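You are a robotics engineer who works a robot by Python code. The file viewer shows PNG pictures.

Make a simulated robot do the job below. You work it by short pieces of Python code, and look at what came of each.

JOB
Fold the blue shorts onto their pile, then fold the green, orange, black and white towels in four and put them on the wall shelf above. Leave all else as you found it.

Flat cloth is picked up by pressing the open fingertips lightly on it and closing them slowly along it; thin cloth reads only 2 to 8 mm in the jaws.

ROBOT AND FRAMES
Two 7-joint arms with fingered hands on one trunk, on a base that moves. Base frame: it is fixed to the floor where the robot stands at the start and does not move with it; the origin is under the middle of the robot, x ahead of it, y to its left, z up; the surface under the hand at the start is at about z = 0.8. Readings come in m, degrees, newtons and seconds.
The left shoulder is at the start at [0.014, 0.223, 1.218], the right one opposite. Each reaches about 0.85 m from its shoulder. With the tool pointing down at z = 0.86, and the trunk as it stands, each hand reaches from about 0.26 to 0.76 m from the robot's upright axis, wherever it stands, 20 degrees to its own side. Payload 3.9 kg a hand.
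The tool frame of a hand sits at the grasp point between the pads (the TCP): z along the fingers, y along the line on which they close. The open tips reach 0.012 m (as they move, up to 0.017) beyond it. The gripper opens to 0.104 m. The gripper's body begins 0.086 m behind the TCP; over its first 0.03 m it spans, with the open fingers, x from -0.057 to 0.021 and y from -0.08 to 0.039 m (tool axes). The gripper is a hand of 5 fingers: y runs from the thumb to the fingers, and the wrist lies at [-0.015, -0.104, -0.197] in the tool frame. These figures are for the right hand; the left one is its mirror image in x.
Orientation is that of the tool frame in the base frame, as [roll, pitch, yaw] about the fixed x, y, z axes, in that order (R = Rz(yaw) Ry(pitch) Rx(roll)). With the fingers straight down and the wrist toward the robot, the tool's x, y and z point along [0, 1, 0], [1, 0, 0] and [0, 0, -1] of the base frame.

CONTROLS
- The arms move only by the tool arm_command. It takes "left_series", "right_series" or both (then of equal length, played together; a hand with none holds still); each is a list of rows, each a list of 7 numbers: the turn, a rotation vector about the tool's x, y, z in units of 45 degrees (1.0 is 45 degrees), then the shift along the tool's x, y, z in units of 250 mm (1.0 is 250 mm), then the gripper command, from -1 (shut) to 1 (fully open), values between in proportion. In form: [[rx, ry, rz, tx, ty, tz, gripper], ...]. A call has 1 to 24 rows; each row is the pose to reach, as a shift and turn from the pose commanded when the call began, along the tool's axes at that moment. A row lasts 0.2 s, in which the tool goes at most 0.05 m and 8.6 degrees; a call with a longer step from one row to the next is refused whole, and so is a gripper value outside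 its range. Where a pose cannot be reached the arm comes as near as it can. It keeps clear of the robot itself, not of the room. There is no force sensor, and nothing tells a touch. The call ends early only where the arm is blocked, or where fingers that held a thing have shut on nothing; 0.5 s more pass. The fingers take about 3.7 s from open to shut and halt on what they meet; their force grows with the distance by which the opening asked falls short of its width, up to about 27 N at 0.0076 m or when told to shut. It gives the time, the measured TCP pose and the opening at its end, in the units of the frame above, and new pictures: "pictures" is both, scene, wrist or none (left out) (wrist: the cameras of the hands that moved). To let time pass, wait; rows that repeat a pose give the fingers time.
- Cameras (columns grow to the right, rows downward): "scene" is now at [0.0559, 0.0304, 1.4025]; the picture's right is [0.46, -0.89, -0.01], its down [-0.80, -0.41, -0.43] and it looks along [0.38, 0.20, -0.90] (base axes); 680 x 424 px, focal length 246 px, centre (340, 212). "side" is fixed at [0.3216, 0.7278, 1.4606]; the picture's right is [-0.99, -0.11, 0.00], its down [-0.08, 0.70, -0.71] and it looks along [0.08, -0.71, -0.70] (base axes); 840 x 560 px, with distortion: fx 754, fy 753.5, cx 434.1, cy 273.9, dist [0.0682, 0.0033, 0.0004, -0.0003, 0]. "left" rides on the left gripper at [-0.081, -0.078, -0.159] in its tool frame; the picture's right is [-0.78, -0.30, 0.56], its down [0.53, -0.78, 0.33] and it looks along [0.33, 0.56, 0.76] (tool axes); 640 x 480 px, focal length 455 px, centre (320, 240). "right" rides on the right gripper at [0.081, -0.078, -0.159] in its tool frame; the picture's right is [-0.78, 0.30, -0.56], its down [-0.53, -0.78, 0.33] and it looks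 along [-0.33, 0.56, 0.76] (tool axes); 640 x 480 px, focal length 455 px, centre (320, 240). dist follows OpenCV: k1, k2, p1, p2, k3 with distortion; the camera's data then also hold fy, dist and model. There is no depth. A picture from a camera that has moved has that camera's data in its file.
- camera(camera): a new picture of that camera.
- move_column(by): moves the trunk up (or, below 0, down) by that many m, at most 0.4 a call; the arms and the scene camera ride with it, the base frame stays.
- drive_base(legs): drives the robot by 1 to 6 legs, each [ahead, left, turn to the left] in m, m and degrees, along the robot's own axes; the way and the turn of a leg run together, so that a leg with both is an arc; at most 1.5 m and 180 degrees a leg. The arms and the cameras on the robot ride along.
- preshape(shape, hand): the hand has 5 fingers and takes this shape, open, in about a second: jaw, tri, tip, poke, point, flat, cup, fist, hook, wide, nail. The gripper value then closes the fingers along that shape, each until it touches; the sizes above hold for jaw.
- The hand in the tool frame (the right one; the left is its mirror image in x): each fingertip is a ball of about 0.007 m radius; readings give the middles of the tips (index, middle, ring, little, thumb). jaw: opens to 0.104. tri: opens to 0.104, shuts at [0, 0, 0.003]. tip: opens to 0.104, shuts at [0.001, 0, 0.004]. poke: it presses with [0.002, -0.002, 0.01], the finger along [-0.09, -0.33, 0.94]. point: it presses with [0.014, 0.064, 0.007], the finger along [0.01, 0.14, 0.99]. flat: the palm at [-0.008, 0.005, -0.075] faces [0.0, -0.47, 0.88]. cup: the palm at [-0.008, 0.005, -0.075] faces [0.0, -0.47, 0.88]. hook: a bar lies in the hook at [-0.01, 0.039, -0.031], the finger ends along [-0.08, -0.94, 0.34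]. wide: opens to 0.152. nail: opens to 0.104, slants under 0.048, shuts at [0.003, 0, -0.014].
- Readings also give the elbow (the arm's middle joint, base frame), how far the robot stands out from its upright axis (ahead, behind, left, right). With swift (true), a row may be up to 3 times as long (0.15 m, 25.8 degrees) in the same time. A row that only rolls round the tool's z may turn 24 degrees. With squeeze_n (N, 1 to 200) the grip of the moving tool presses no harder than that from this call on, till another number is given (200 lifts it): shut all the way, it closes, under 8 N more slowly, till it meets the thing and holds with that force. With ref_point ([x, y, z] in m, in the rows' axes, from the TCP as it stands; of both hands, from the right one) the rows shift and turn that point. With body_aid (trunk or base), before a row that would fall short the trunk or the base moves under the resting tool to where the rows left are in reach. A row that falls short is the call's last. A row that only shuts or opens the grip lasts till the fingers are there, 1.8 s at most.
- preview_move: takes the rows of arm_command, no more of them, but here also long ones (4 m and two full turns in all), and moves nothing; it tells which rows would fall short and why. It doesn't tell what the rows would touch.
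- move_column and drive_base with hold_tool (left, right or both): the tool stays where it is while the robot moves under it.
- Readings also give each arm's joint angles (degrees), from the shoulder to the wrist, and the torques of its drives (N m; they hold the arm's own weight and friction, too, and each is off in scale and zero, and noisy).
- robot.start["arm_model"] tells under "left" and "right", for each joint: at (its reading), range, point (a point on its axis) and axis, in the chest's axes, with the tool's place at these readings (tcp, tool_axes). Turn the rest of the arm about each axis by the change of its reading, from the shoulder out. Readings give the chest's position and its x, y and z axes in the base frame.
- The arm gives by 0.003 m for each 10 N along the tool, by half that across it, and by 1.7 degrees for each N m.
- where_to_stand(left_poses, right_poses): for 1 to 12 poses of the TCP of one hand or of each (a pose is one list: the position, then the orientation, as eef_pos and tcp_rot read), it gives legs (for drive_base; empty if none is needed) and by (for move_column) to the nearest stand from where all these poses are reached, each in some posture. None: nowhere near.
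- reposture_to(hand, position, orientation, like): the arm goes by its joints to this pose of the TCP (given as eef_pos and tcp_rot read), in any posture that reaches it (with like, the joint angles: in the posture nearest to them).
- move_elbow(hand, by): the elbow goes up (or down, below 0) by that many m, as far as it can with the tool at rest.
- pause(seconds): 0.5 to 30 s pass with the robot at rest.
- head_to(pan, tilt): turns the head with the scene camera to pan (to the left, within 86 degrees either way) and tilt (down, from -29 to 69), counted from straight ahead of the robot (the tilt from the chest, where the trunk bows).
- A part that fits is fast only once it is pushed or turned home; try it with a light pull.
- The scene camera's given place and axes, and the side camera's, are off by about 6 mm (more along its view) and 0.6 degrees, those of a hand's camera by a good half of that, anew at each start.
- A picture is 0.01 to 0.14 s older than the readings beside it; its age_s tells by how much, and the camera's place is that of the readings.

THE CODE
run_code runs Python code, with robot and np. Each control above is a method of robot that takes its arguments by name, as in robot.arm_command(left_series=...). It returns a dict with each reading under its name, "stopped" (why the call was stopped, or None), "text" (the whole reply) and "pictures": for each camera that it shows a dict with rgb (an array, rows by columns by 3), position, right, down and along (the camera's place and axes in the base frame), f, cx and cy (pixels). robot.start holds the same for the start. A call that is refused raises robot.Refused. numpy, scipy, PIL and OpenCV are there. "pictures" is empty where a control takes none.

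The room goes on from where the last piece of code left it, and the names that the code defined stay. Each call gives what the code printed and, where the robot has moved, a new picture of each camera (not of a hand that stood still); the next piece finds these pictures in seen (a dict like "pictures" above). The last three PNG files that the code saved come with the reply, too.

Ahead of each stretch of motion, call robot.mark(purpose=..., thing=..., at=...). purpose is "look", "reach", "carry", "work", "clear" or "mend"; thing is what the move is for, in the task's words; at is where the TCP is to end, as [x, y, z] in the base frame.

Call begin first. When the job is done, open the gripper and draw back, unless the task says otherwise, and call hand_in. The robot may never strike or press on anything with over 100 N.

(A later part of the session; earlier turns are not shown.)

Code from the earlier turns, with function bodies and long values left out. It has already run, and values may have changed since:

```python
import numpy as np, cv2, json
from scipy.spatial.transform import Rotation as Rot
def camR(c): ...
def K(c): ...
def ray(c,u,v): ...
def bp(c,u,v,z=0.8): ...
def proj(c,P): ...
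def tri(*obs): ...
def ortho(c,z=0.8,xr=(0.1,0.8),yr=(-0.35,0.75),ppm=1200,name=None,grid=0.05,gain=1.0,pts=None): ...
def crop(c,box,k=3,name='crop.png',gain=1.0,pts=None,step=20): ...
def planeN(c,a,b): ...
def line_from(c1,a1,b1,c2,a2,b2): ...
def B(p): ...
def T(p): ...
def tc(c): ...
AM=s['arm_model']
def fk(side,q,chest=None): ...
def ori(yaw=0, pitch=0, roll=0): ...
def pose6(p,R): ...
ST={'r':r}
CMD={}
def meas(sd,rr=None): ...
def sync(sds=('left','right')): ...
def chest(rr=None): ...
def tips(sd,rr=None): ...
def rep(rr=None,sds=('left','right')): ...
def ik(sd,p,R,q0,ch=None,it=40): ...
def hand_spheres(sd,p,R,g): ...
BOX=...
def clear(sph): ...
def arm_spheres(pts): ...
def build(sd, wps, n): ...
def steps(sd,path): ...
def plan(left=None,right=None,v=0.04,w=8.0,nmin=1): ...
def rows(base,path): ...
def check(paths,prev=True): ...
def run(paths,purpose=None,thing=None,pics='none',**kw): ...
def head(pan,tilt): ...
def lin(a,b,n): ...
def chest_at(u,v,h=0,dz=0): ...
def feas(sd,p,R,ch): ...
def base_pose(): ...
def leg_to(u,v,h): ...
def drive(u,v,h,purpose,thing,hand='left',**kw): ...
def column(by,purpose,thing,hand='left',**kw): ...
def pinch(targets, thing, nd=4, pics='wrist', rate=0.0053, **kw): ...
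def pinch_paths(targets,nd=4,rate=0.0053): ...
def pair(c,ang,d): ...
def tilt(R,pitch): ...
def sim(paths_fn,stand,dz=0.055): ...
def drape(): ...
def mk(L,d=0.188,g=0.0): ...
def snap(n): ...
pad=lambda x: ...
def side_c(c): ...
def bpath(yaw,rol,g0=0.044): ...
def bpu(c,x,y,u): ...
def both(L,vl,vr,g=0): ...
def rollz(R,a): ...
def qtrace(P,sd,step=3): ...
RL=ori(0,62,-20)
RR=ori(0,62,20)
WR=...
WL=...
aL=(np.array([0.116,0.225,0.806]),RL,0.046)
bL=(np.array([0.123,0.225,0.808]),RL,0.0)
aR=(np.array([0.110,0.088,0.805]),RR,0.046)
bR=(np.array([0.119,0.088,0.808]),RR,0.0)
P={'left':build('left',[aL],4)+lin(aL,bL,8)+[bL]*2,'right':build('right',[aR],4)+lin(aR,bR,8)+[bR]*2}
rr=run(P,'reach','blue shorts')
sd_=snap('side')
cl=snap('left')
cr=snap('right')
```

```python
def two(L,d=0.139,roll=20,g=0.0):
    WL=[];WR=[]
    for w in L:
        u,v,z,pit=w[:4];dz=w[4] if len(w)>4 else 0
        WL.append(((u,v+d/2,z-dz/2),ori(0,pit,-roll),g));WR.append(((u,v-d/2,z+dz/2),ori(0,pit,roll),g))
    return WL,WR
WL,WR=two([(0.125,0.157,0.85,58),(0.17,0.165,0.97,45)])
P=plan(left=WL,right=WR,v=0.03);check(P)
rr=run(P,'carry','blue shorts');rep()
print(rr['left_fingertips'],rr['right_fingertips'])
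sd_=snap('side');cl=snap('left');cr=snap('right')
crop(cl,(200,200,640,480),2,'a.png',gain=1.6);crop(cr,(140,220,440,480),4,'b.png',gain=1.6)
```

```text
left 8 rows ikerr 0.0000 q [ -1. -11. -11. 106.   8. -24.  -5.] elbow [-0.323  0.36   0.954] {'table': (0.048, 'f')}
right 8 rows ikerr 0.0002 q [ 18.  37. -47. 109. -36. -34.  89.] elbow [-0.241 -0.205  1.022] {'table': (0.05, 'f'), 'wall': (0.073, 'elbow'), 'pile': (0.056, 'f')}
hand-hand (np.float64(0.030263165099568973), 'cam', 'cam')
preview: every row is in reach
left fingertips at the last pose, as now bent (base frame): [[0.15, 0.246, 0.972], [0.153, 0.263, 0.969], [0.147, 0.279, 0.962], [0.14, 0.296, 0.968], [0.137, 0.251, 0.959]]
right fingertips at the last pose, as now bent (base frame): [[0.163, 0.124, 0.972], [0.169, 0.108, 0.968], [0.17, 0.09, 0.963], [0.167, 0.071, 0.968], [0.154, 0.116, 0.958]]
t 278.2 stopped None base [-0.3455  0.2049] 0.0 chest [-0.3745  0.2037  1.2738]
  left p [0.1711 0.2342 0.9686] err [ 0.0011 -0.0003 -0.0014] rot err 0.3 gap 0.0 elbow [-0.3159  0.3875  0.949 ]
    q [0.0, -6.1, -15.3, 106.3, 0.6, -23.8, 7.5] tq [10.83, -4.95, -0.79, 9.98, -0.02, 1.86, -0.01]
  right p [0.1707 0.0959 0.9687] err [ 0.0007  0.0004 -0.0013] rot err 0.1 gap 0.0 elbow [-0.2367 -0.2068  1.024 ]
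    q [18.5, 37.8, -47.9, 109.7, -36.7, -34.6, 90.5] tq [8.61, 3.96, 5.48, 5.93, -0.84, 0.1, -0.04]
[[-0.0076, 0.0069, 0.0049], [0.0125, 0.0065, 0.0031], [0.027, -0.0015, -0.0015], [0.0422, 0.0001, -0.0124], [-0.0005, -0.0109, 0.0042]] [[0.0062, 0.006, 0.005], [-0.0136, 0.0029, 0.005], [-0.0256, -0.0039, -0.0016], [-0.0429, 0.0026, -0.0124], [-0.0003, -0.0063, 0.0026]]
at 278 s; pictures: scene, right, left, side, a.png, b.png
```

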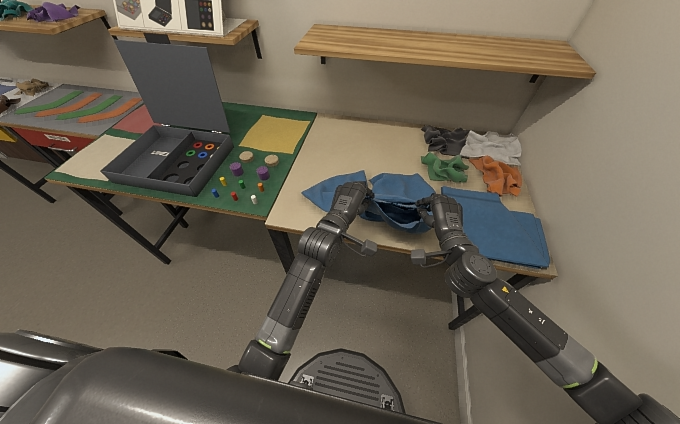

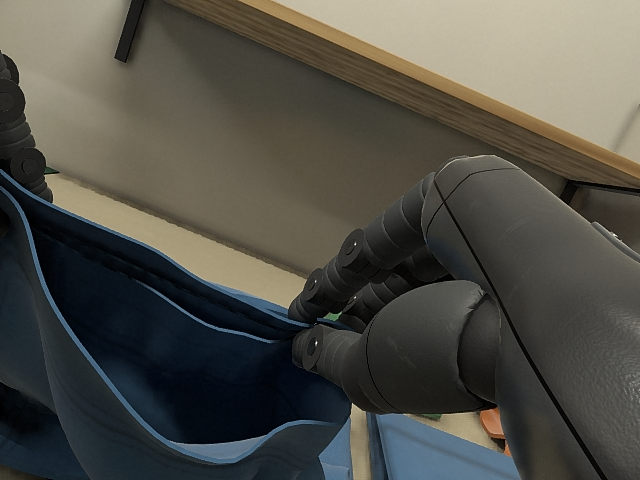

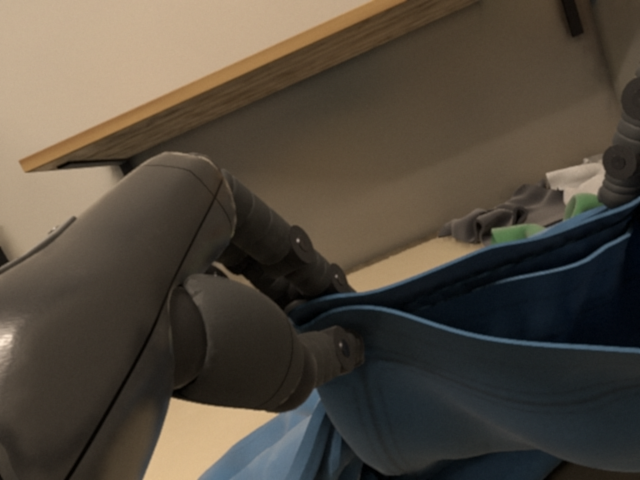

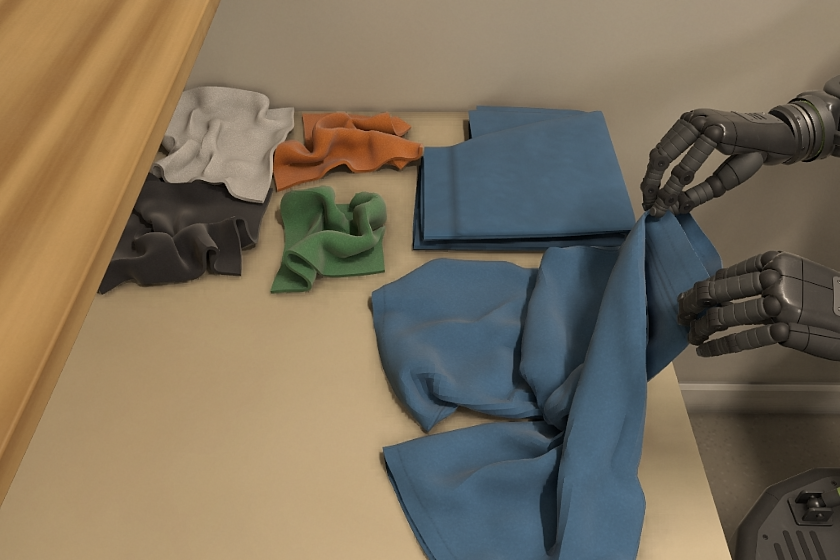

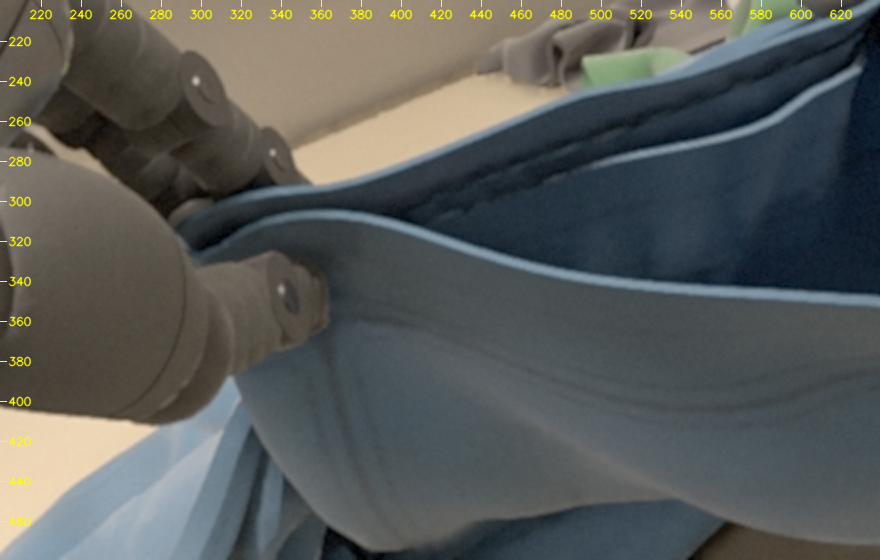

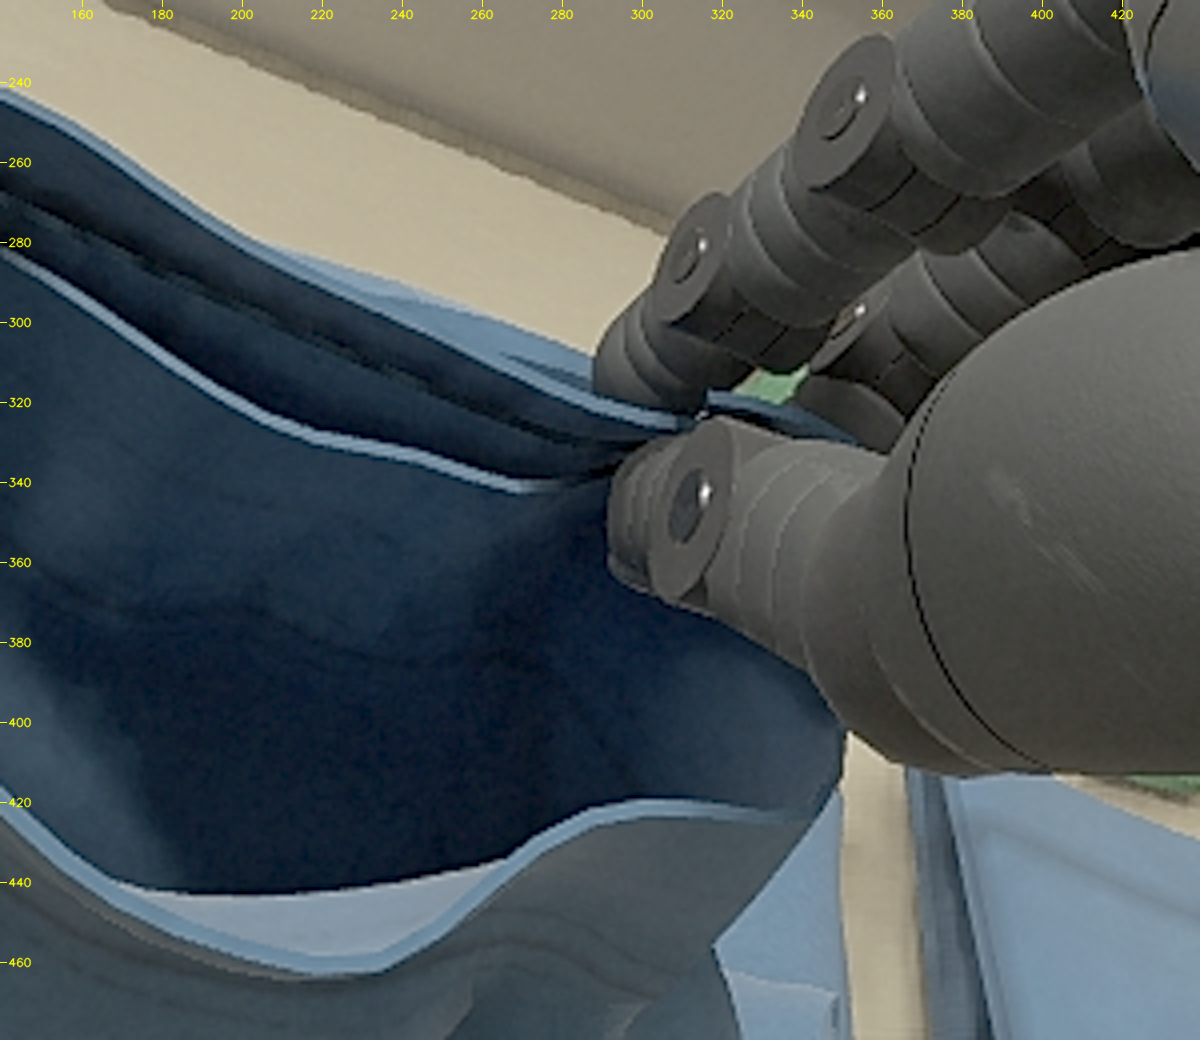

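```python
WL,WR=two([(0.235,0.18,1.15,35),(0.275,0.18,1.335,40)],d=0.138)
P=plan(left=WL,right=WR,v=0.03);check(P)
rr=run(P,'carry','blue shorts');rep()
print(rr['left_fingertips'],rr['right_fingertips'])
sd_=snap('side');cl=snap('left');cr=snap('right');sc=snap('scene')
crop(sc,(300,10,500,260),4,'a.png',gain=1.6);crop(cr,(140,220,440,480),4,'b.png',gain=1.6)
```

```text
left 16 rows ikerr 0.0003 q [ 60. -13.  -5.  98.   2. -79.  13.] elbow [-0.049  0.353  1.132] {}
right 16 rows ikerr 0.0000 q [ 79.  32. -50.  99.  33. -63.  57.] elbow [-0.053 -0.182  1.234] {'wall': (0.06, 'elbow')}
hand-hand (np.float64(0.030532201010245508), 'cam', 'cam')
preview: every row is in reach
left fingertips at the last pose, as now bent (base frame): [[0.253, 0.27, 1.337], [0.254, 0.29, 1.332], [0.247, 0.305, 1.327], [0.243, 0.322, 1.332], [0.24, 0.276, 1.325]]
right fingertips at the last pose, as now bent (base frame): [[0.266, 0.15, 1.336], [0.271, 0.132, 1.329], [0.265, 0.118, 1.326], [0.27, 0.099, 1.333], [0.258, 0.142, 1.328]]
t 282.8 stopped None base [-0.3455  0.2049] 0.0 chest [-0.3717  0.2043  1.2722]
  left p [0.2764 0.2486 1.3342] err [ 0.0014 -0.0004 -0.0008] rot err 0.3 gap 0.0 elbow [-0.0288  0.4837  1.169 ]
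    q [68.2, 11.6, -30.2, 97.8, 18.6, -74.9, 40.7] tq [24.33, -0.75, 4.86, 4.17, -0.92, 1.6, 0.09]
  right p [0.2756 0.1112 1.3335] err [ 0.0006  0.0002 -0.0015] rot err 0.4 gap 0.0 elbow [-0.0537 -0.183   1.235 ]
    q [79.9, 32.9, -50.3, 100.1, 33.7, -63.7, 57.2] tq [16.16, 0.77, 7.04, 1.08, -0.94, 1.04, -0.03]
[[-0.0084, 0.0066, 0.0056], [0.0109, 0.0069, 0.0052], [0.0265, -0.0018, -0.0012], [0.0422, 0.0001, -0.0124], [-0.0002, -0.0102, 0.0032]] [[0.0062, 0.006, 0.005], [-0.0136, 0.0029, 0.005], [-0.0256, -0.0039, -0.0016], [-0.0429, 0.0026, -0.0124], [-0.0003, -0.0063, 0.0026]]
at 283 s; pictures: scene, right, left, side, a.png, b.png
```

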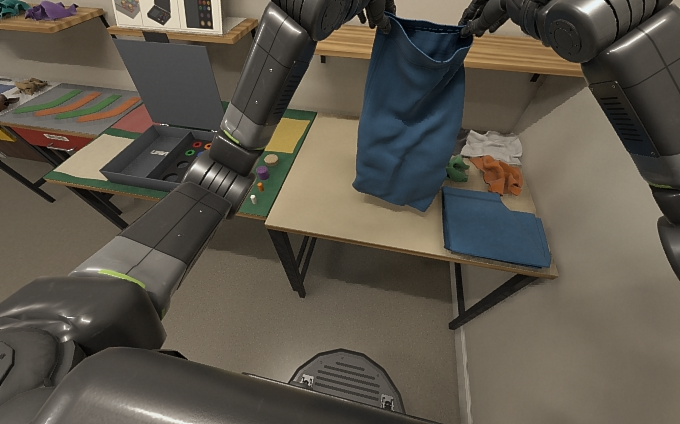

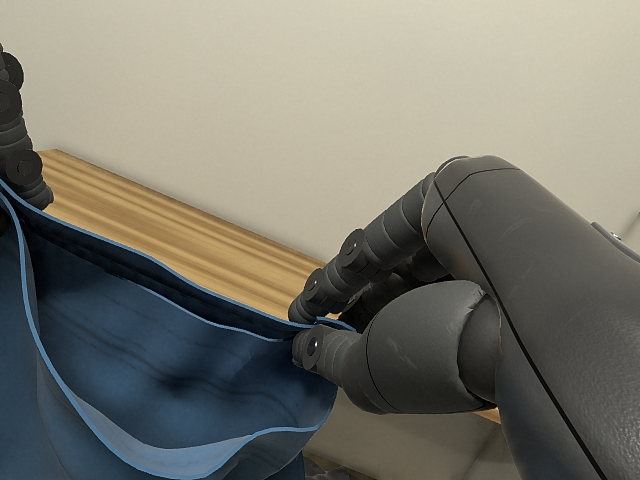

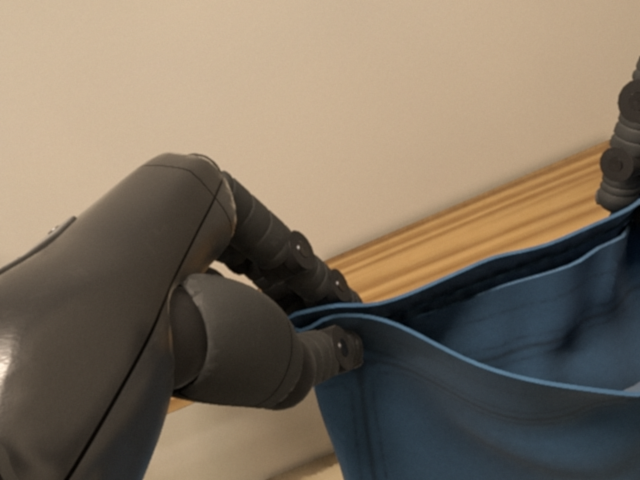

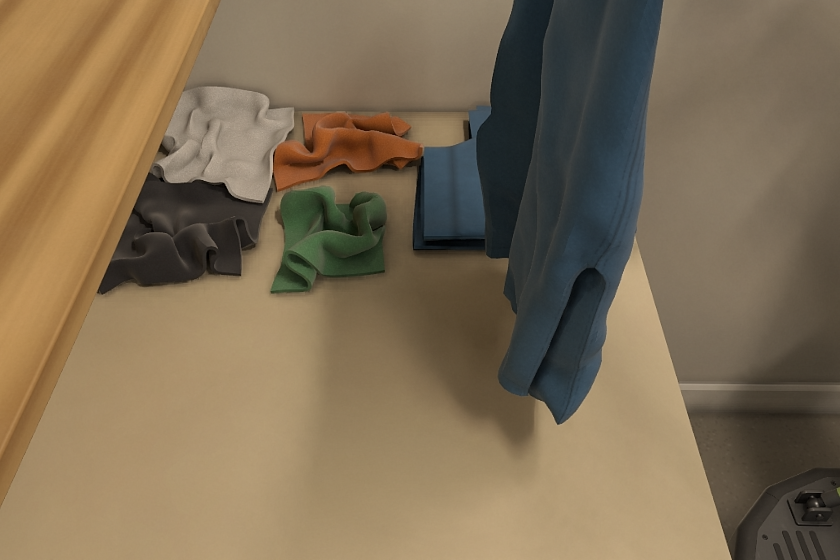

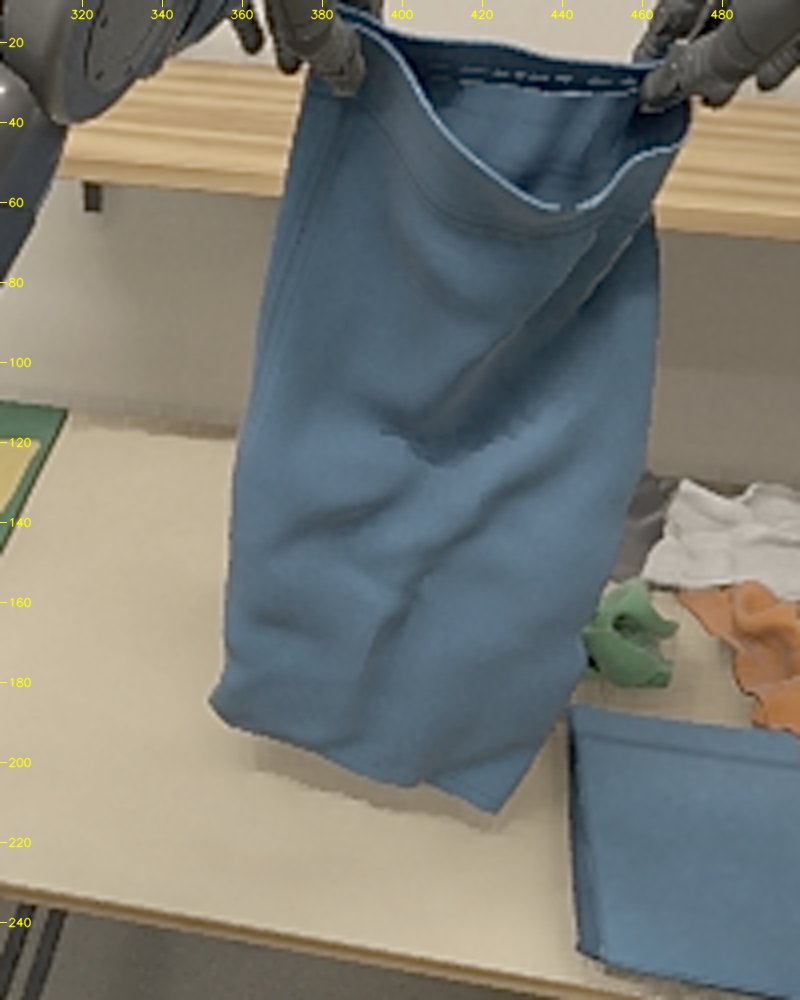

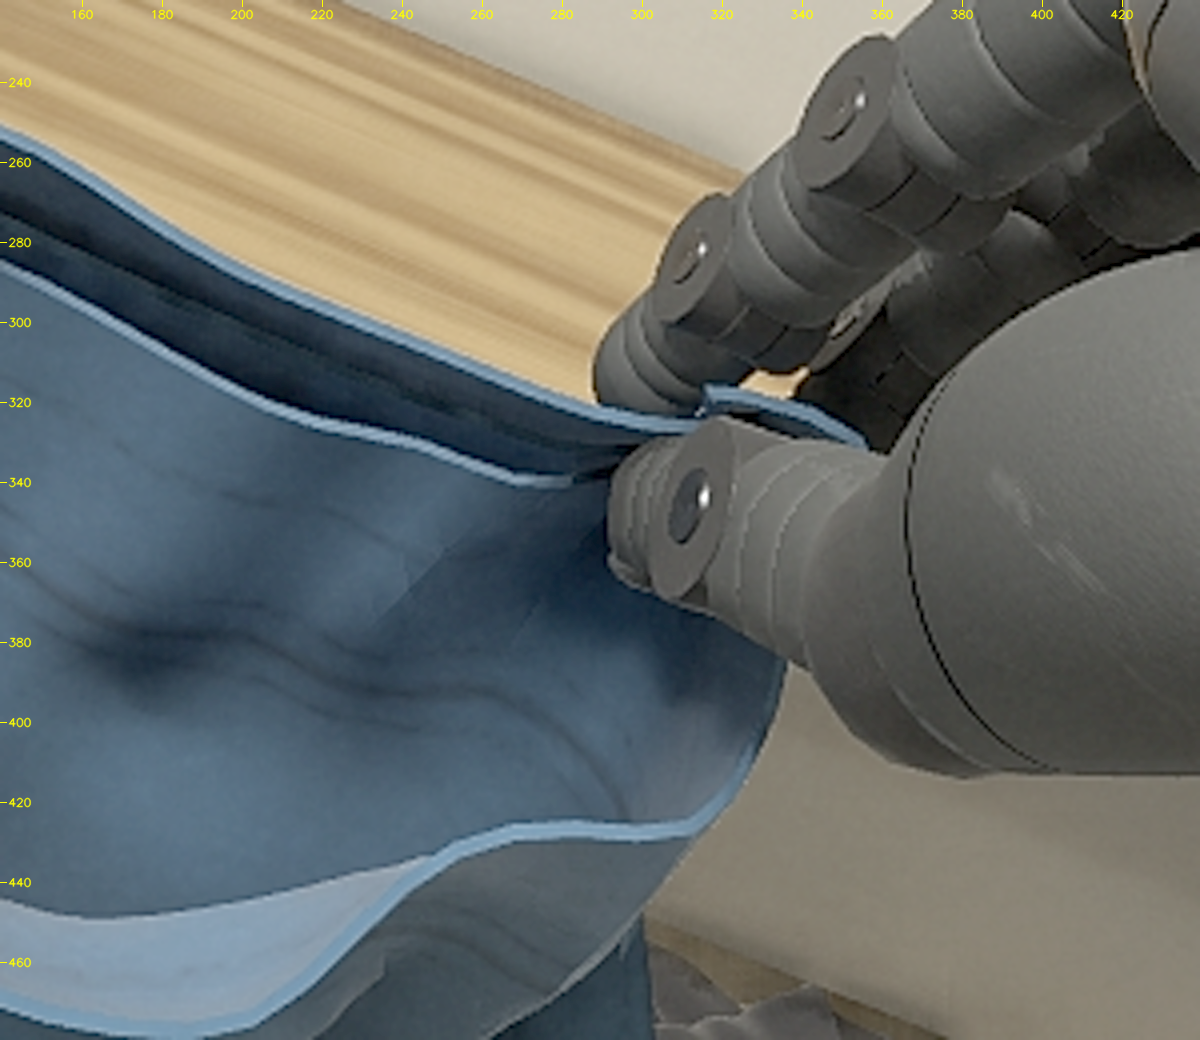

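```python
print('near leg inner corner',tri((sc,353,186),(sd_,559,424)))
for n,(x,y) in dict(hemL=(355,190),hemR=(424,212),sideR=(445,178),sideR2=(462,120),sideL=(360,120),top=(465,65)).items():print(n,bpu(sc,x,y,0.285))
crop(sd_,(440,0,700,440),2,'a.png',gain=1.8)
ortho(sd_,0.832,(0.1,0.5),(-0.36,0.06),2200,'b.png',grid=0.02,gain=1.3)
ortho(sc,0.832,(0.1,0.5),(-0.36,0.06),2200,'c.png',grid=0.02,gain=1.3)
```

```text
near leg inner corner (array([0.2882, 0.2964, 0.8834]), [0.0002, 0.0002])
hemL [0.285  0.2886 0.8691]
hemR [0.285  0.0493 0.8133]
sideR [0.285  0.0332 0.9757]
sideR2 [0.285  0.0539 1.1553]
sideL [0.285  0.2881 1.1256]
top [0.285  0.0906 1.2685]
at 283 s; pictures: a.png, b.png, c.png
```

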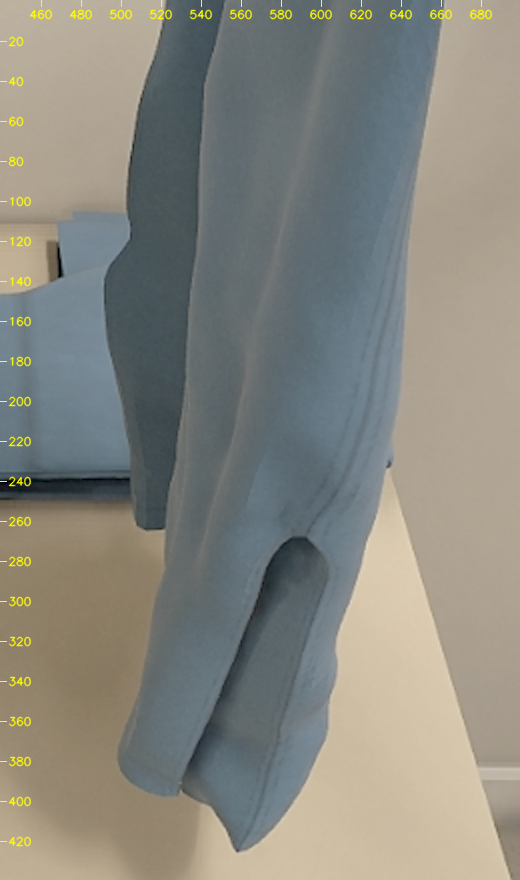

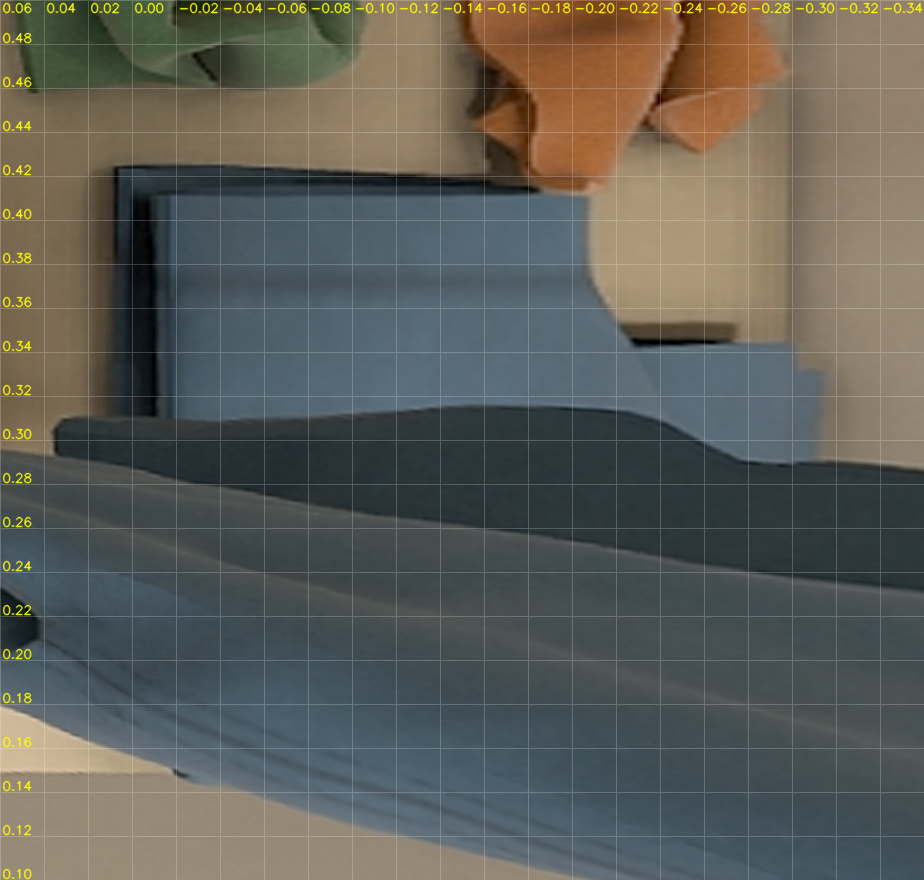

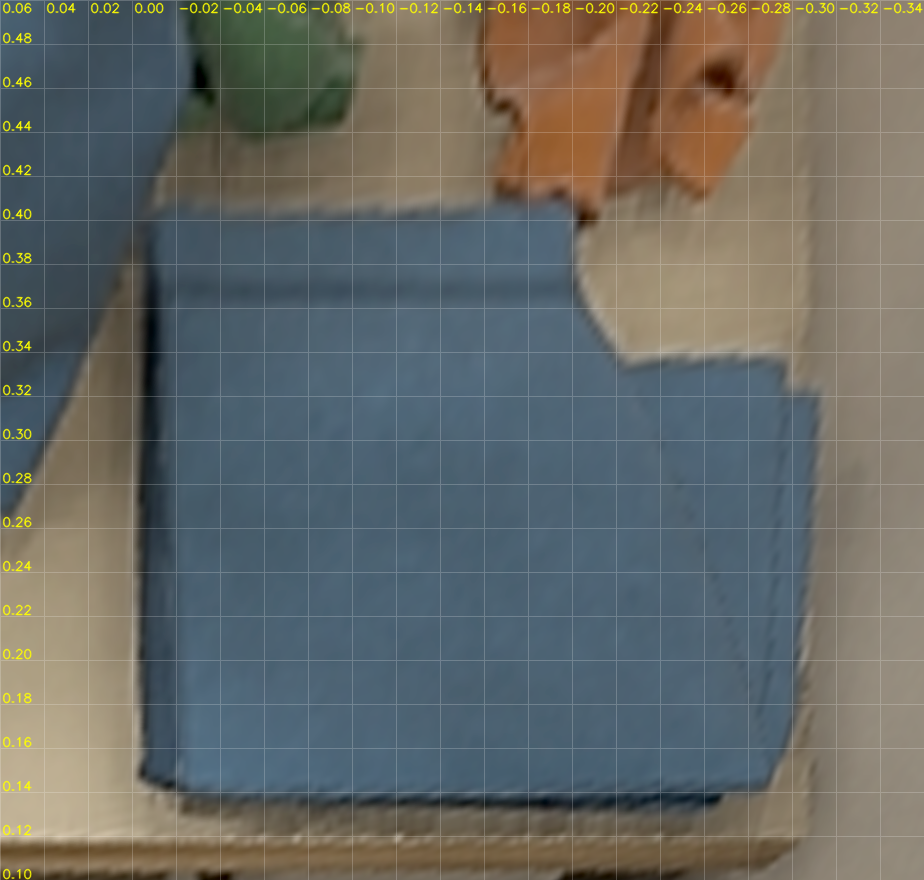

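```python
def two2(L,d=0.138,rl=-28,rr_=11,g=0.0):
    WL=[];WR=[]
    for w in L:
        u,v,z,pit=w[:4];dz=w[4] if len(w)>4 else 0;du=w[5] if len(w)>5 else 0
        WL.append(((u-du/2,v+d/2,z-dz/2),ori(0,pit,rl),g));WR.append(((u+du/2,v-d/2,z+dz/2),ori(0,pit,rr_),g))
    return WL,WR
vc=-0.121
DR=[(0.365,vc,1.36,35,0.012),(0.345,vc,1.29,30,0.012),(0.25,vc,1.19,20,0.012),(0.165,vc,1.09,10,0.01),(0.195,vc,1.03,0,0.008),(0.28,vc,0.95,-12,0.004),(0.378,vc,0.878,-25,0)]
def dr_paths():
    WL,WR=two2(DR);return plan(left=WL,right=WR,v=0.04)
for st in [(-0.2,0.14,0),(-0.12,0.14,0),(-0.12,0.16,-15),(-0.18,0.14,-15),(-0.12,0.18,-28),(-0.16,0.12,-25)]:
    print(st);sim(dr_paths,st)
```

```text
(-0.2, 0.14, 0)
left 31 ikerr 0.0428 {'pile': (0.047, 'f')}
     ([70.0, 8.0, -32.0, 98.0, 16.0, -77.0, 43.0], [0.13, 0.4, 1.17])
     ([78.0, -16.0, -42.0, 81.0, 5.0, -78.0, 58.0], [0.13, 0.26, 1.22])
     ([55.0, -14.0, -52.0, 104.0, -0.0, -93.0, 68.0], [0.08, 0.27, 1.1])
     ([37.0, -9.0, -56.0, 101.0, 5.0, -89.0, 74.0], [0.02, 0.29, 1.02])
     ([55.0, -19.0, -42.0, 38.0, 30.0, -62.0, 53.0], [0.08, 0.24, 1.11])
     ([70.0, -23.0, -88.0, 12.0, 86.0, -47.0, 46.0], [0.09, 0.22, 1.17])
right 31 ikerr 0.0003 {'wall': (-0.065, 'elbow'), 'pile': (0.057, 'f')}
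     ([80.0, 37.0, -49.0, 103.0, 37.0, -64.0, 55.0], [0.09, -0.27, 1.24])
     ([81.0, 62.0, -41.0, 101.0, 63.0, -63.0, 34.0], [-0.02, -0.37, 1.26])
     ([60.0, 88.0, -44.0, 126.0, 68.0, -52.0, 48.0], [-0.15, -0.41, 1.27])
     ([47.0, 85.0, -57.0, 123.0, 65.0, -51.0, 48.0], [-0.14, -0.41, 1.25])
     ([58.0, 46.0, -61.0, 66.0, 73.0, -66.0, 20.0], [0.03, -0.31, 1.15])
     ([62.0, 36.0, -62.0, 46.0, 74.0, -68.0, 11.0], [0.07, -0.26, 1.15])
(-0.12, 0.14, 0)
left 32 ikerr 0.0002 {'pile': (0.047, 'f')}
     ([69.0, 9.0, -32.0, 100.0, 16.0, -79.0, 44.0], [0.21, 0.4, 1.17])
     ([76.0, -16.0, -45.0, 96.0, 3.0, -92.0, 62.0], [0.2, 0.26, 1.21])
     ([49.0, -15.0, -64.0, 119.0, -5.0, -109.0, 77.0], [0.14, 0.26, 1.07])
     ([35.0, -6.0, -61.0, 101.0, 9.0, -89.0, 80.0], [0.09, 0.31, 1.01])
     ([48.0, -14.0, -49.0, 52.0, 31.0, -68.0, 60.0], [0.14, 0.27, 1.07])
right 32 ikerr 0.0497 {'wall': (-0.065, 'elbow'), 'pile': (0.057, 'f')}
     ([80.0, 38.0, -48.0, 105.0, 37.0, -65.0, 57.0], [0.16, -0.27, 1.24])
     ([77.0, 74.0, -35.0, 116.0, 69.0, -65.0, 40.0], [0.0, -0.4, 1.27])
     ([60.0, 114.0, -54.0, 144.0, 71.0, -36.0, 53.0], [-0.2, -0.39, 1.34])
     ([54.0, 86.0, -71.0, 123.0, 64.0, -49.0, 49.0], [-0.06, -0.41, 1.25])
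     ([59.0, 53.0, -73.0, 76.0, 78.0, -63.0, 26.0], [0.08, -0.33, 1.17])
(-0.12, 0.16, -15)
left 29 ikerr 0.0003 {'pile': (0.047, 'f')}
     ([69.0, 9.0, -32.0, 101.0, 15.0, -80.0, 45.0], [0.26, 0.33, 1.17])
     ([71.0, -8.0, -43.0, 106.0, -3.0, -103.0, 64.0], [0.24, 0.23, 1.18])
     ([38.0, -14.0, -59.0, 124.0, -22.0, -115.0, 70.0], [0.12, 0.22, 1.03])
     ([31.0, 0.0, -54.0, 109.0, 3.0, -94.0, 84.0], [0.12, 0.31, 1.0])
     ([42.0, -2.0, -40.0, 68.0, 26.0, -74.0, 68.0], [0.17, 0.29, 1.04])
right 29 ikerr 0.0002 {'wall': (-0.065, 'elbow'), 'pile': (0.057, 'f')}
     ([81.0, 37.0, -49.0, 103.0, 39.0, -64.0, 54.0], [0.05, -0.31, 1.24])
     ([79.0, 56.0, -43.0, 108.0, 68.0, -63.0, 34.0], [-0.04, -0.37, 1.25])
     ([54.0, 89.0, -46.0, 136.0, 72.0, -47.0, 42.0], [-0.22, -0.38, 1.27])
     ([51.0, 62.0, -57.0, 110.0, 66.0, -63.0, 34.0], [-0.1, -0.37, 1.17])
     ([62.0, 27.0, -64.0, 53.0, 70.0, -71.0, 10.0], [0.06, -0.26, 1.14])
(-0.18, 0.14, -15)
left 27 ikerr 0.0000 {'pile': (0.047, 'f')}
     ([70.0, 9.0, -32.0, 100.0, 15.0, -79.0, 45.0], [0.21, 0.31, 1.17])
     ([67.0, -2.0, -39.0, 103.0, 0.0, -95.0, 61.0], [0.18, 0.24, 1.16])
     ([46.0, -5.0, -52.0, 122.0, -8.0, -109.0, 73.0], [0.12, 0.25, 1.05])
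     ([32.0, 2.0, -49.0, 111.0, 3.0, -95.0, 79.0], [0.07, 0.3, 1.0])
     ([42.0, -0.0, -37.0, 70.0, 24.0, -75.0, 64.0], [0.11, 0.28, 1.04])
     ([48.0, -3.0, -34.0, 53.0, 29.0, -69.0, 58.0], [0.13, 0.26, 1.06])
right 27 ikerr 0.0003 {'wall': (-0.065, 'elbow'), 'pile': (0.057, 'f')}
     ([82.0, 36.0, -49.0, 100.0, 40.0, -63.0, 52.0], [-0.0, -0.33, 1.24])
     ([80.0, 47.0, -48.0, 100.0, 62.0, -61.0, 33.0], [-0.06, -0.36, 1.24])
     ([62.0, 70.0, -48.0, 126.0, 65.0, -58.0, 44.0], [-0.19, -0.4, 1.22])
     ([56.0, 58.0, -59.0, 110.0, 64.0, -64.0, 37.0], [-0.13, -0.38, 1.17])
     ([65.0, 24.0, -65.0, 52.0, 70.0, -68.0, 12.0], [0.02, -0.27, 1.15])
     ([72.0, 6.0, -64.0, 12.0, 74.0, -66.0, -8.0], [0.08, -0.18, 1.18])
(-0.12, 0.18, -28)
left 28 ikerr 0.0002 {'pile': (0.047, 'f')}
     ([69.0, 11.0, -31.0, 103.0, 15.0, -81.0, 45.0], [0.3, 0.27, 1.17])
     ([66.0, 1.0, -41.0, 114.0, -8.0, -111.0, 65.0], [0.27, 0.22, 1.15])
     ([27.0, -16.0, -55.0, 127.0, -39.0, -115.0, 64.0], [0.08, 0.21, 1.0])
     ([25.0, 3.0, -40.0, 110.0, 0.0, -95.0, 82.0], [0.13, 0.3, 0.98])
     ([34.0, 5.0, -28.0, 79.0, 20.0, -79.0, 70.0], [0.18, 0.29, 1.01])
right 28 ikerr 0.0044 {'wall': (-0.065, 'elbow'), 'pile': (0.057, 'f')}
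     ([82.0, 34.0, -50.0, 100.0, 38.0, -63.0, 54.0], [-0.04, -0.31, 1.24])
     ([82.0, 40.0, -49.0, 96.0, 70.0, -58.0, 24.0], [-0.07, -0.32, 1.24])
     ([60.0, 68.0, -50.0, 125.0, 74.0, -55.0, 30.0], [-0.24, -0.35, 1.21])
     ([61.0, 39.0, -65.0, 89.0, 69.0, -67.0, 20.0], [-0.09, -0.31, 1.15])
     ([73.0, -4.0, -65.0, 7.0, 75.0, -66.0, -16.0], [0.09, -0.14, 1.18])
(-0.16, 0.12, -25)
left 27 ikerr 0.0003 {'pile': (0.047, 'f')}
     ([68.0, 12.0, -30.0, 103.0, 16.0, -81.0, 44.0], [0.25, 0.24, 1.17])
     ([66.0, 8.0, -35.0, 117.0, 0.0, -106.0, 61.0], [0.24, 0.22, 1.15])
     ([35.0, -7.0, -42.0, 134.0, -24.0, -115.0, 57.0], [0.1, 0.18, 1.01])
     ([23.0, 7.0, -41.0, 125.0, -3.0, -101.0, 78.0], [0.09, 0.28, 0.98])
     ([30.0, 9.0, -26.0, 89.0, 21.0, -82.0, 67.0], [0.13, 0.28, 1.0])
     ([35.0, 9.0, -25.0, 77.0, 25.0, -78.0, 62.0], [0.15, 0.27, 1.01])
right 27 ikerr 0.0107 {'wall': (-0.065, 'elbow'), 'pile': (0.057, 'f')}
     ([82.0, 33.0, -50.0, 100.0, 38.0, -64.0, 54.0], [-0.05, -0.36, 1.24])
     ([85.0, 33.0, -51.0, 94.0, 61.0, -61.0, 32.0], [-0.05, -0.36, 1.25])
     ([67.0, 54.0, -53.0, 123.0, 62.0, -64.0, 42.0], [-0.17, -0.4, 1.2])
     ([60.0, 45.0, -63.0, 108.0, 62.0, -67.0, 36.0], [-0.14, -0.38, 1.16])
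     ([68.0, 11.0, -69.0, 45.0, 70.0, -68.0, 10.0], [0.02, -0.26, 1.15])
     ([74.0, -11.0, -64.0, 2.0, 74.0, -63.0, -13.0], [0.08, -0.15, 1.19])
at 283 s; pictures: none, as the robot has not moved
```

```python
print(BOX)
def elbow_to(sd,q,ch,dz):
    q=np.array(q,float);p,R,pts=fk(sd,q,ch);z0=pts[3][2];rng=np.array(AM[sd]['range'])
    for it in range(200):
        p1,R1,pts=fk(sd,q,ch)
        if (pts[3][2]-z0-dz)*np.sign(dz)>=0:break
        J=np.zeros((6,7));ge=np.zeros(7)
        for j in range(7):
            d=q.copy();d[j]+=0.1;pj,Rj,ptj=fk(sd,d,ch);J[:3,j]=pj-p1;J[3:,j]=Rot.from_matrix(Rj@R1.T).as_rotvec();ge[j]=ptj[3][2]-pts[3][2]
        n=np.linalg.svd(J)[2][-1];s=n@ge
        if abs(s)<2e-5:break
        q2,e=ik(sd,p,R,q+n*np.sign(s)*np.sign(dz)*3,ch)
        if np.minimum(q2-rng[:,0],rng[:,1]-q2).min()<5:break
        q=q2
    return q
for dz in (-0.05,-0.1,-0.15):
    q=elbow_to('right',ST['r']['right_joint angles'],chest(),dz);print(dz,q.round(0),fk('right',q,chest())[2][3])
```

```text
{'table': ([0.14, -0.35, 0.75], [0.84, 2, 0.8]), 'shelf': ([0.59, -0.35, 1.14], [0.85, 0.57, 1.172]), 'back': ([0.838, -1, 0], [1, 2, 2]), 'wall': ([-2, -1, 0], [1, -0.343, 2]), 'pile': ([0.15, -0.33, 0.8], [0.425, -0.015, 0.84])}
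-0.05 [ 70.  23. -34. 100.  28. -71.  44.] [-0.0401 -0.1379  1.1831]
-0.1 [ 61.   3. -11. 100.  15. -80.  21.] [-0.0361 -0.0312  1.1328]
-0.15 [ 61.  -4.  -5. 100.  11. -81.  14.] [-0.0387  0.0033  1.1286]
at 283 s; pictures: none, as the robot has not moved
```

```python
def sim2(paths_fn,stand,q0,dz=0.055,verbose=False):
    ch_=chest_at(*stand,dz=dz);p0,h0=base_pose();Rz=Rot.from_euler('z',stand[2]-h0,degrees=True).as_matrix()
    save=dict(CMD)
    for sd in CMD:
        p,R,g=CMD[sd];CMD[sd]=(np.r_[stand[:2],0]+Rz@(p-np.r_[p0,0]),Rz@R,g)
    try: paths=paths_fn()
    finally: CMD.update(save)
    out={}
    for sd,path in paths.items():
        q=q0[sd];emax=0;wall=9;mar=999;body=9;rng=np.array(AM[sd]['range']);log=[]
        for i,(p,R,g) in enumerate(path):
            q,e=ik(sd,p,R,q,ch_);emax=max(emax,e);_,_,pts=fk(sd,q,ch_)
            sph=hand_spheres(sd,p,R,g)+arm_spheres(pts)
            wall=min(wall,min(c[1]+0.343-r for c,r,n in sph));mar=min(mar,np.minimum(q-rng[:,0],rng[:,1]-q).min())
            body=min(body,min(np.linalg.norm(c[:2]-ch_[0][:2])-r for c,r,n in sph))
            if i%5==0 or i==len(path)-1:log.append((q.round(0).astype(int).tolist(),pts[3].round(2).tolist()))
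        out[sd]=(round(emax,4),round(float(wall),3),round(float(mar)),round(float(body),2))
        if verbose:
            for l in log:print('    ',l)
    return out
q0={'left':ST['r']['left_joint angles'],'right':elbow_to('right',ST['r']['right_joint angles'],chest(),-0.1)}
DR=[(0.365,vc,1.36,50,0.012),(0.345,vc,1.29,48,0.012),(0.25,vc,1.19,40,0.012),(0.165,vc,1.09,28,0.01),(0.195,vc,1.03,15,0.008),(0.28,vc,0.95,-2,0.004),(0.378,vc,0.878,-18,0)]
for st in [(-0.25,0.12,0),(-0.25,0.12,-15),(-0.22,0.16,-15),(-0.2,0.2,-20),(-0.16,0.22,-25),(-0.12,0.25,-30),(-0.18,0.18,-30),(-0.1,0.28,-40),(-0.14,0.24,-40)]:
    print(st,sim2(dr_paths,st,q0))
```

```text
(-0.25, 0.12, 0) {'left': (0.0415, 0.262, 0, 0.2), 'right': (0.0002, 0.038, 5, 0.29)}
(-0.25, 0.12, -15) {'left': (0.0002, 0.262, 19, 0.21), 'right': (0.0295, 0.034, 1, 0.31)}
(-0.22, 0.16, -15) {'left': (0.0001, 0.262, 15, 0.2), 'right': (0.0155, 0.039, 2, 0.31)}
(-0.2, 0.2, -20) {'left': (0.0, 0.262, 17, 0.19), 'right': (0.0249, 0.039, 0, 0.32)}
(-0.16, 0.22, -25) {'left': (0.0, 0.262, 10, 0.18), 'right': (0.018, 0.039, 2, 0.32)}
(-0.12, 0.25, -30) {'left': (0.0, 0.262, 4, 0.17), 'right': (0.0145, 0.039, 11, 0.33)}
(-0.18, 0.18, -30) {'left': (0.0, 0.26, 9, 0.17), 'right': (0.0352, 0.039, 13, 0.32)}
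(-0.1, 0.28, -40) {'left': (0.0, 0.262, 1, 0.18), 'right': (0.0427, 0.039, 3, 0.32)}
(-0.14, 0.24, -40) {'left': (0.0, 0.232, 2, 0.19), 'right': (0.0551, 0.039, 2, 0.31)}
at 283 s; pictures: none, as the robot has not moved
```

```python
DR=[(0.365,vc,1.36,55,0.012),(0.345,vc,1.29,53,0.012),(0.25,vc,1.19,46,0.012),(0.165,vc,1.09,36,0.01),(0.195,vc,1.03,24,0.008),(0.28,vc,0.95,6,0.004),(0.378,vc,0.878,-14,0)]
for st in [(-0.23,0.11,-7),(-0.2,0.13,-8),(-0.18,0.15,-12),(-0.16,0.18,-16),(-0.21,0.09,-5)]:
    print(st,sim2(dr_paths,st,q0))
print(sim2(dr_paths,(-0.19,0.14,-10),q0,verbose=True))
```

```text
(-0.23, 0.11, -7) {'left': (0.0002, 0.262, 14, 0.18), 'right': (0.0003, 0.036, 4, 0.28)}
(-0.2, 0.13, -8) {'left': (0.0, 0.262, 15, 0.15), 'right': (0.0002, 0.039, 3, 0.27)}
(-0.18, 0.15, -12) {'left': (0.0, 0.262, 19, 0.15), 'right': (0.0001, 0.039, 5, 0.28)}
(-0.16, 0.18, -16) {'left': (0.0, 0.262, 17, 0.15), 'right': (0.0001, 0.039, 9, 0.28)}
(-0.21, 0.09, -5) {'left': (0.0003, 0.262, 17, 0.15), 'right': (0.0152, 0.025, 0, 0.26)}
     ([69, 9, -32, 100, 14, -76, 44], [0.18, 0.34, 1.17])
     ([67, -4, -44, 99, -13, -73, 58], [0.16, 0.27, 1.15])
     ([50, -2, -53, 111, -24, -77, 64], [0.12, 0.29, 1.07])
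     ([31, -3, -69, 122, -39, -89, 71], [0.03, 0.29, 1.0])
     ([28, 1, -58, 109, -18, -79, 77], [0.02, 0.32, 0.99])
     ([39, -1, -46, 78, 10, -67, 69], [0.07, 0.3, 1.02])
     ([47, -6, -42, 54, 23, -60, 60], [0.1, 0.27, 1.06])
     ([62, 5, -9, 102, 18, -80, 19], [0.08, -0.16, 1.13])
     ([56, 17, 3, 106, 36, -70, 2], [0.04, -0.23, 1.11])
     ([33, 19, 9, 122, 40, -69, 1], [-0.05, -0.22, 1.02])
     ([1, 19, 24, 140, 50, -71, -2], [-0.21, -0.2, 0.97])
     ([9, 20, 9, 120, 38, -77, -1], [-0.17, -0.21, 0.97])
     ([33, 16, -6, 80, 30, -80, -2], [-0.04, -0.2, 1.02])
     ([48, 11, -10, 51, 28, -76, -5], [0.03, -0.19, 1.07])
{'left': (0.0, 0.262, 17, 0.15), 'right': (0.0002, 0.039, 4, 0.27)}
at 283 s; pictures: none, as the robot has not moved
```

```python
WL,WR=two2([(0.24,0.165,1.385,55,0.012)])
P=plan(left=WL,right=WR,v=0.015,w=4);check(P)
rr=run(P,'carry','blue shorts')
robot.mark(purpose='carry',thing='blue shorts',at=[float(x) for x in B(CMD['right'][0]).round(4)])
rr=robot.move_elbow(hand='right',by=-0.08);ST['r']=rr;rep()
sc=snap('scene');cr=snap('right');sd_=snap('side')
crop(sc,(300,0,520,250),4,'a.png',gain=1.6);crop(cr,(140,220,440,480),4,'b.png',gain=1.6)
```

```text
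left 6 rows ikerr 0.0002 q [ 63.  13. -28. 108.  16. -63.  42.] elbow [-0.04   0.491  1.14 ] {}
right 6 rows ikerr 0.0002 q [ 82.  35. -51. 111.  17. -70.  61.] elbow [-0.056 -0.194  1.244] {}
hand-hand (np.float64(0.02847796011362949), 'cam', 'cam')
preview: every row is in reach
left fingertips at the last pose, as now bent (base frame): [[0.217, 0.251, 1.383], [0.223, 0.269, 1.378], [0.218, 0.285, 1.37], [0.215, 0.303, 1.374], [0.21, 0.258, 1.368]]
right fingertips at the last pose, as now bent (base frame): [[0.234, 0.131, 1.393], [0.237, 0.112, 1.388], [0.231, 0.098, 1.385], [0.231, 0.079, 1.394], [0.227, 0.123, 1.384]]
t 288.5 stopped None base [-0.3455  0.2049] 0.0 chest [-0.3718  0.2052  1.273 ]
  left p [0.2413 0.2344 1.3774] err [ 0.0013  0.0004 -0.0016] rot err 0.3 gap 0.0 elbow [-0.0411  0.4902  1.14  ]
    q [62.5, 12.6, -28.0, 107.9, 15.3, -63.1, 41.5] tq [23.77, -1.38, 5.1, 3.44, -0.7, 1.68, -0.01]
  right p [0.241  0.0979 1.3899] err [ 0.001   0.0019 -0.0011] rot err 0.4 gap 0.0 elbow [-0.0395 -0.1132  1.165 ]
    q [66.6, 18.5, -28.2, 111.4, 10.2, -75.5, 38.0] tq [16.14, 0.99, 4.38, 2.11, -1.02, 1.27, 0.03]
at 289 s; pictures: scene, right, left, side, a.png, b.png
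```

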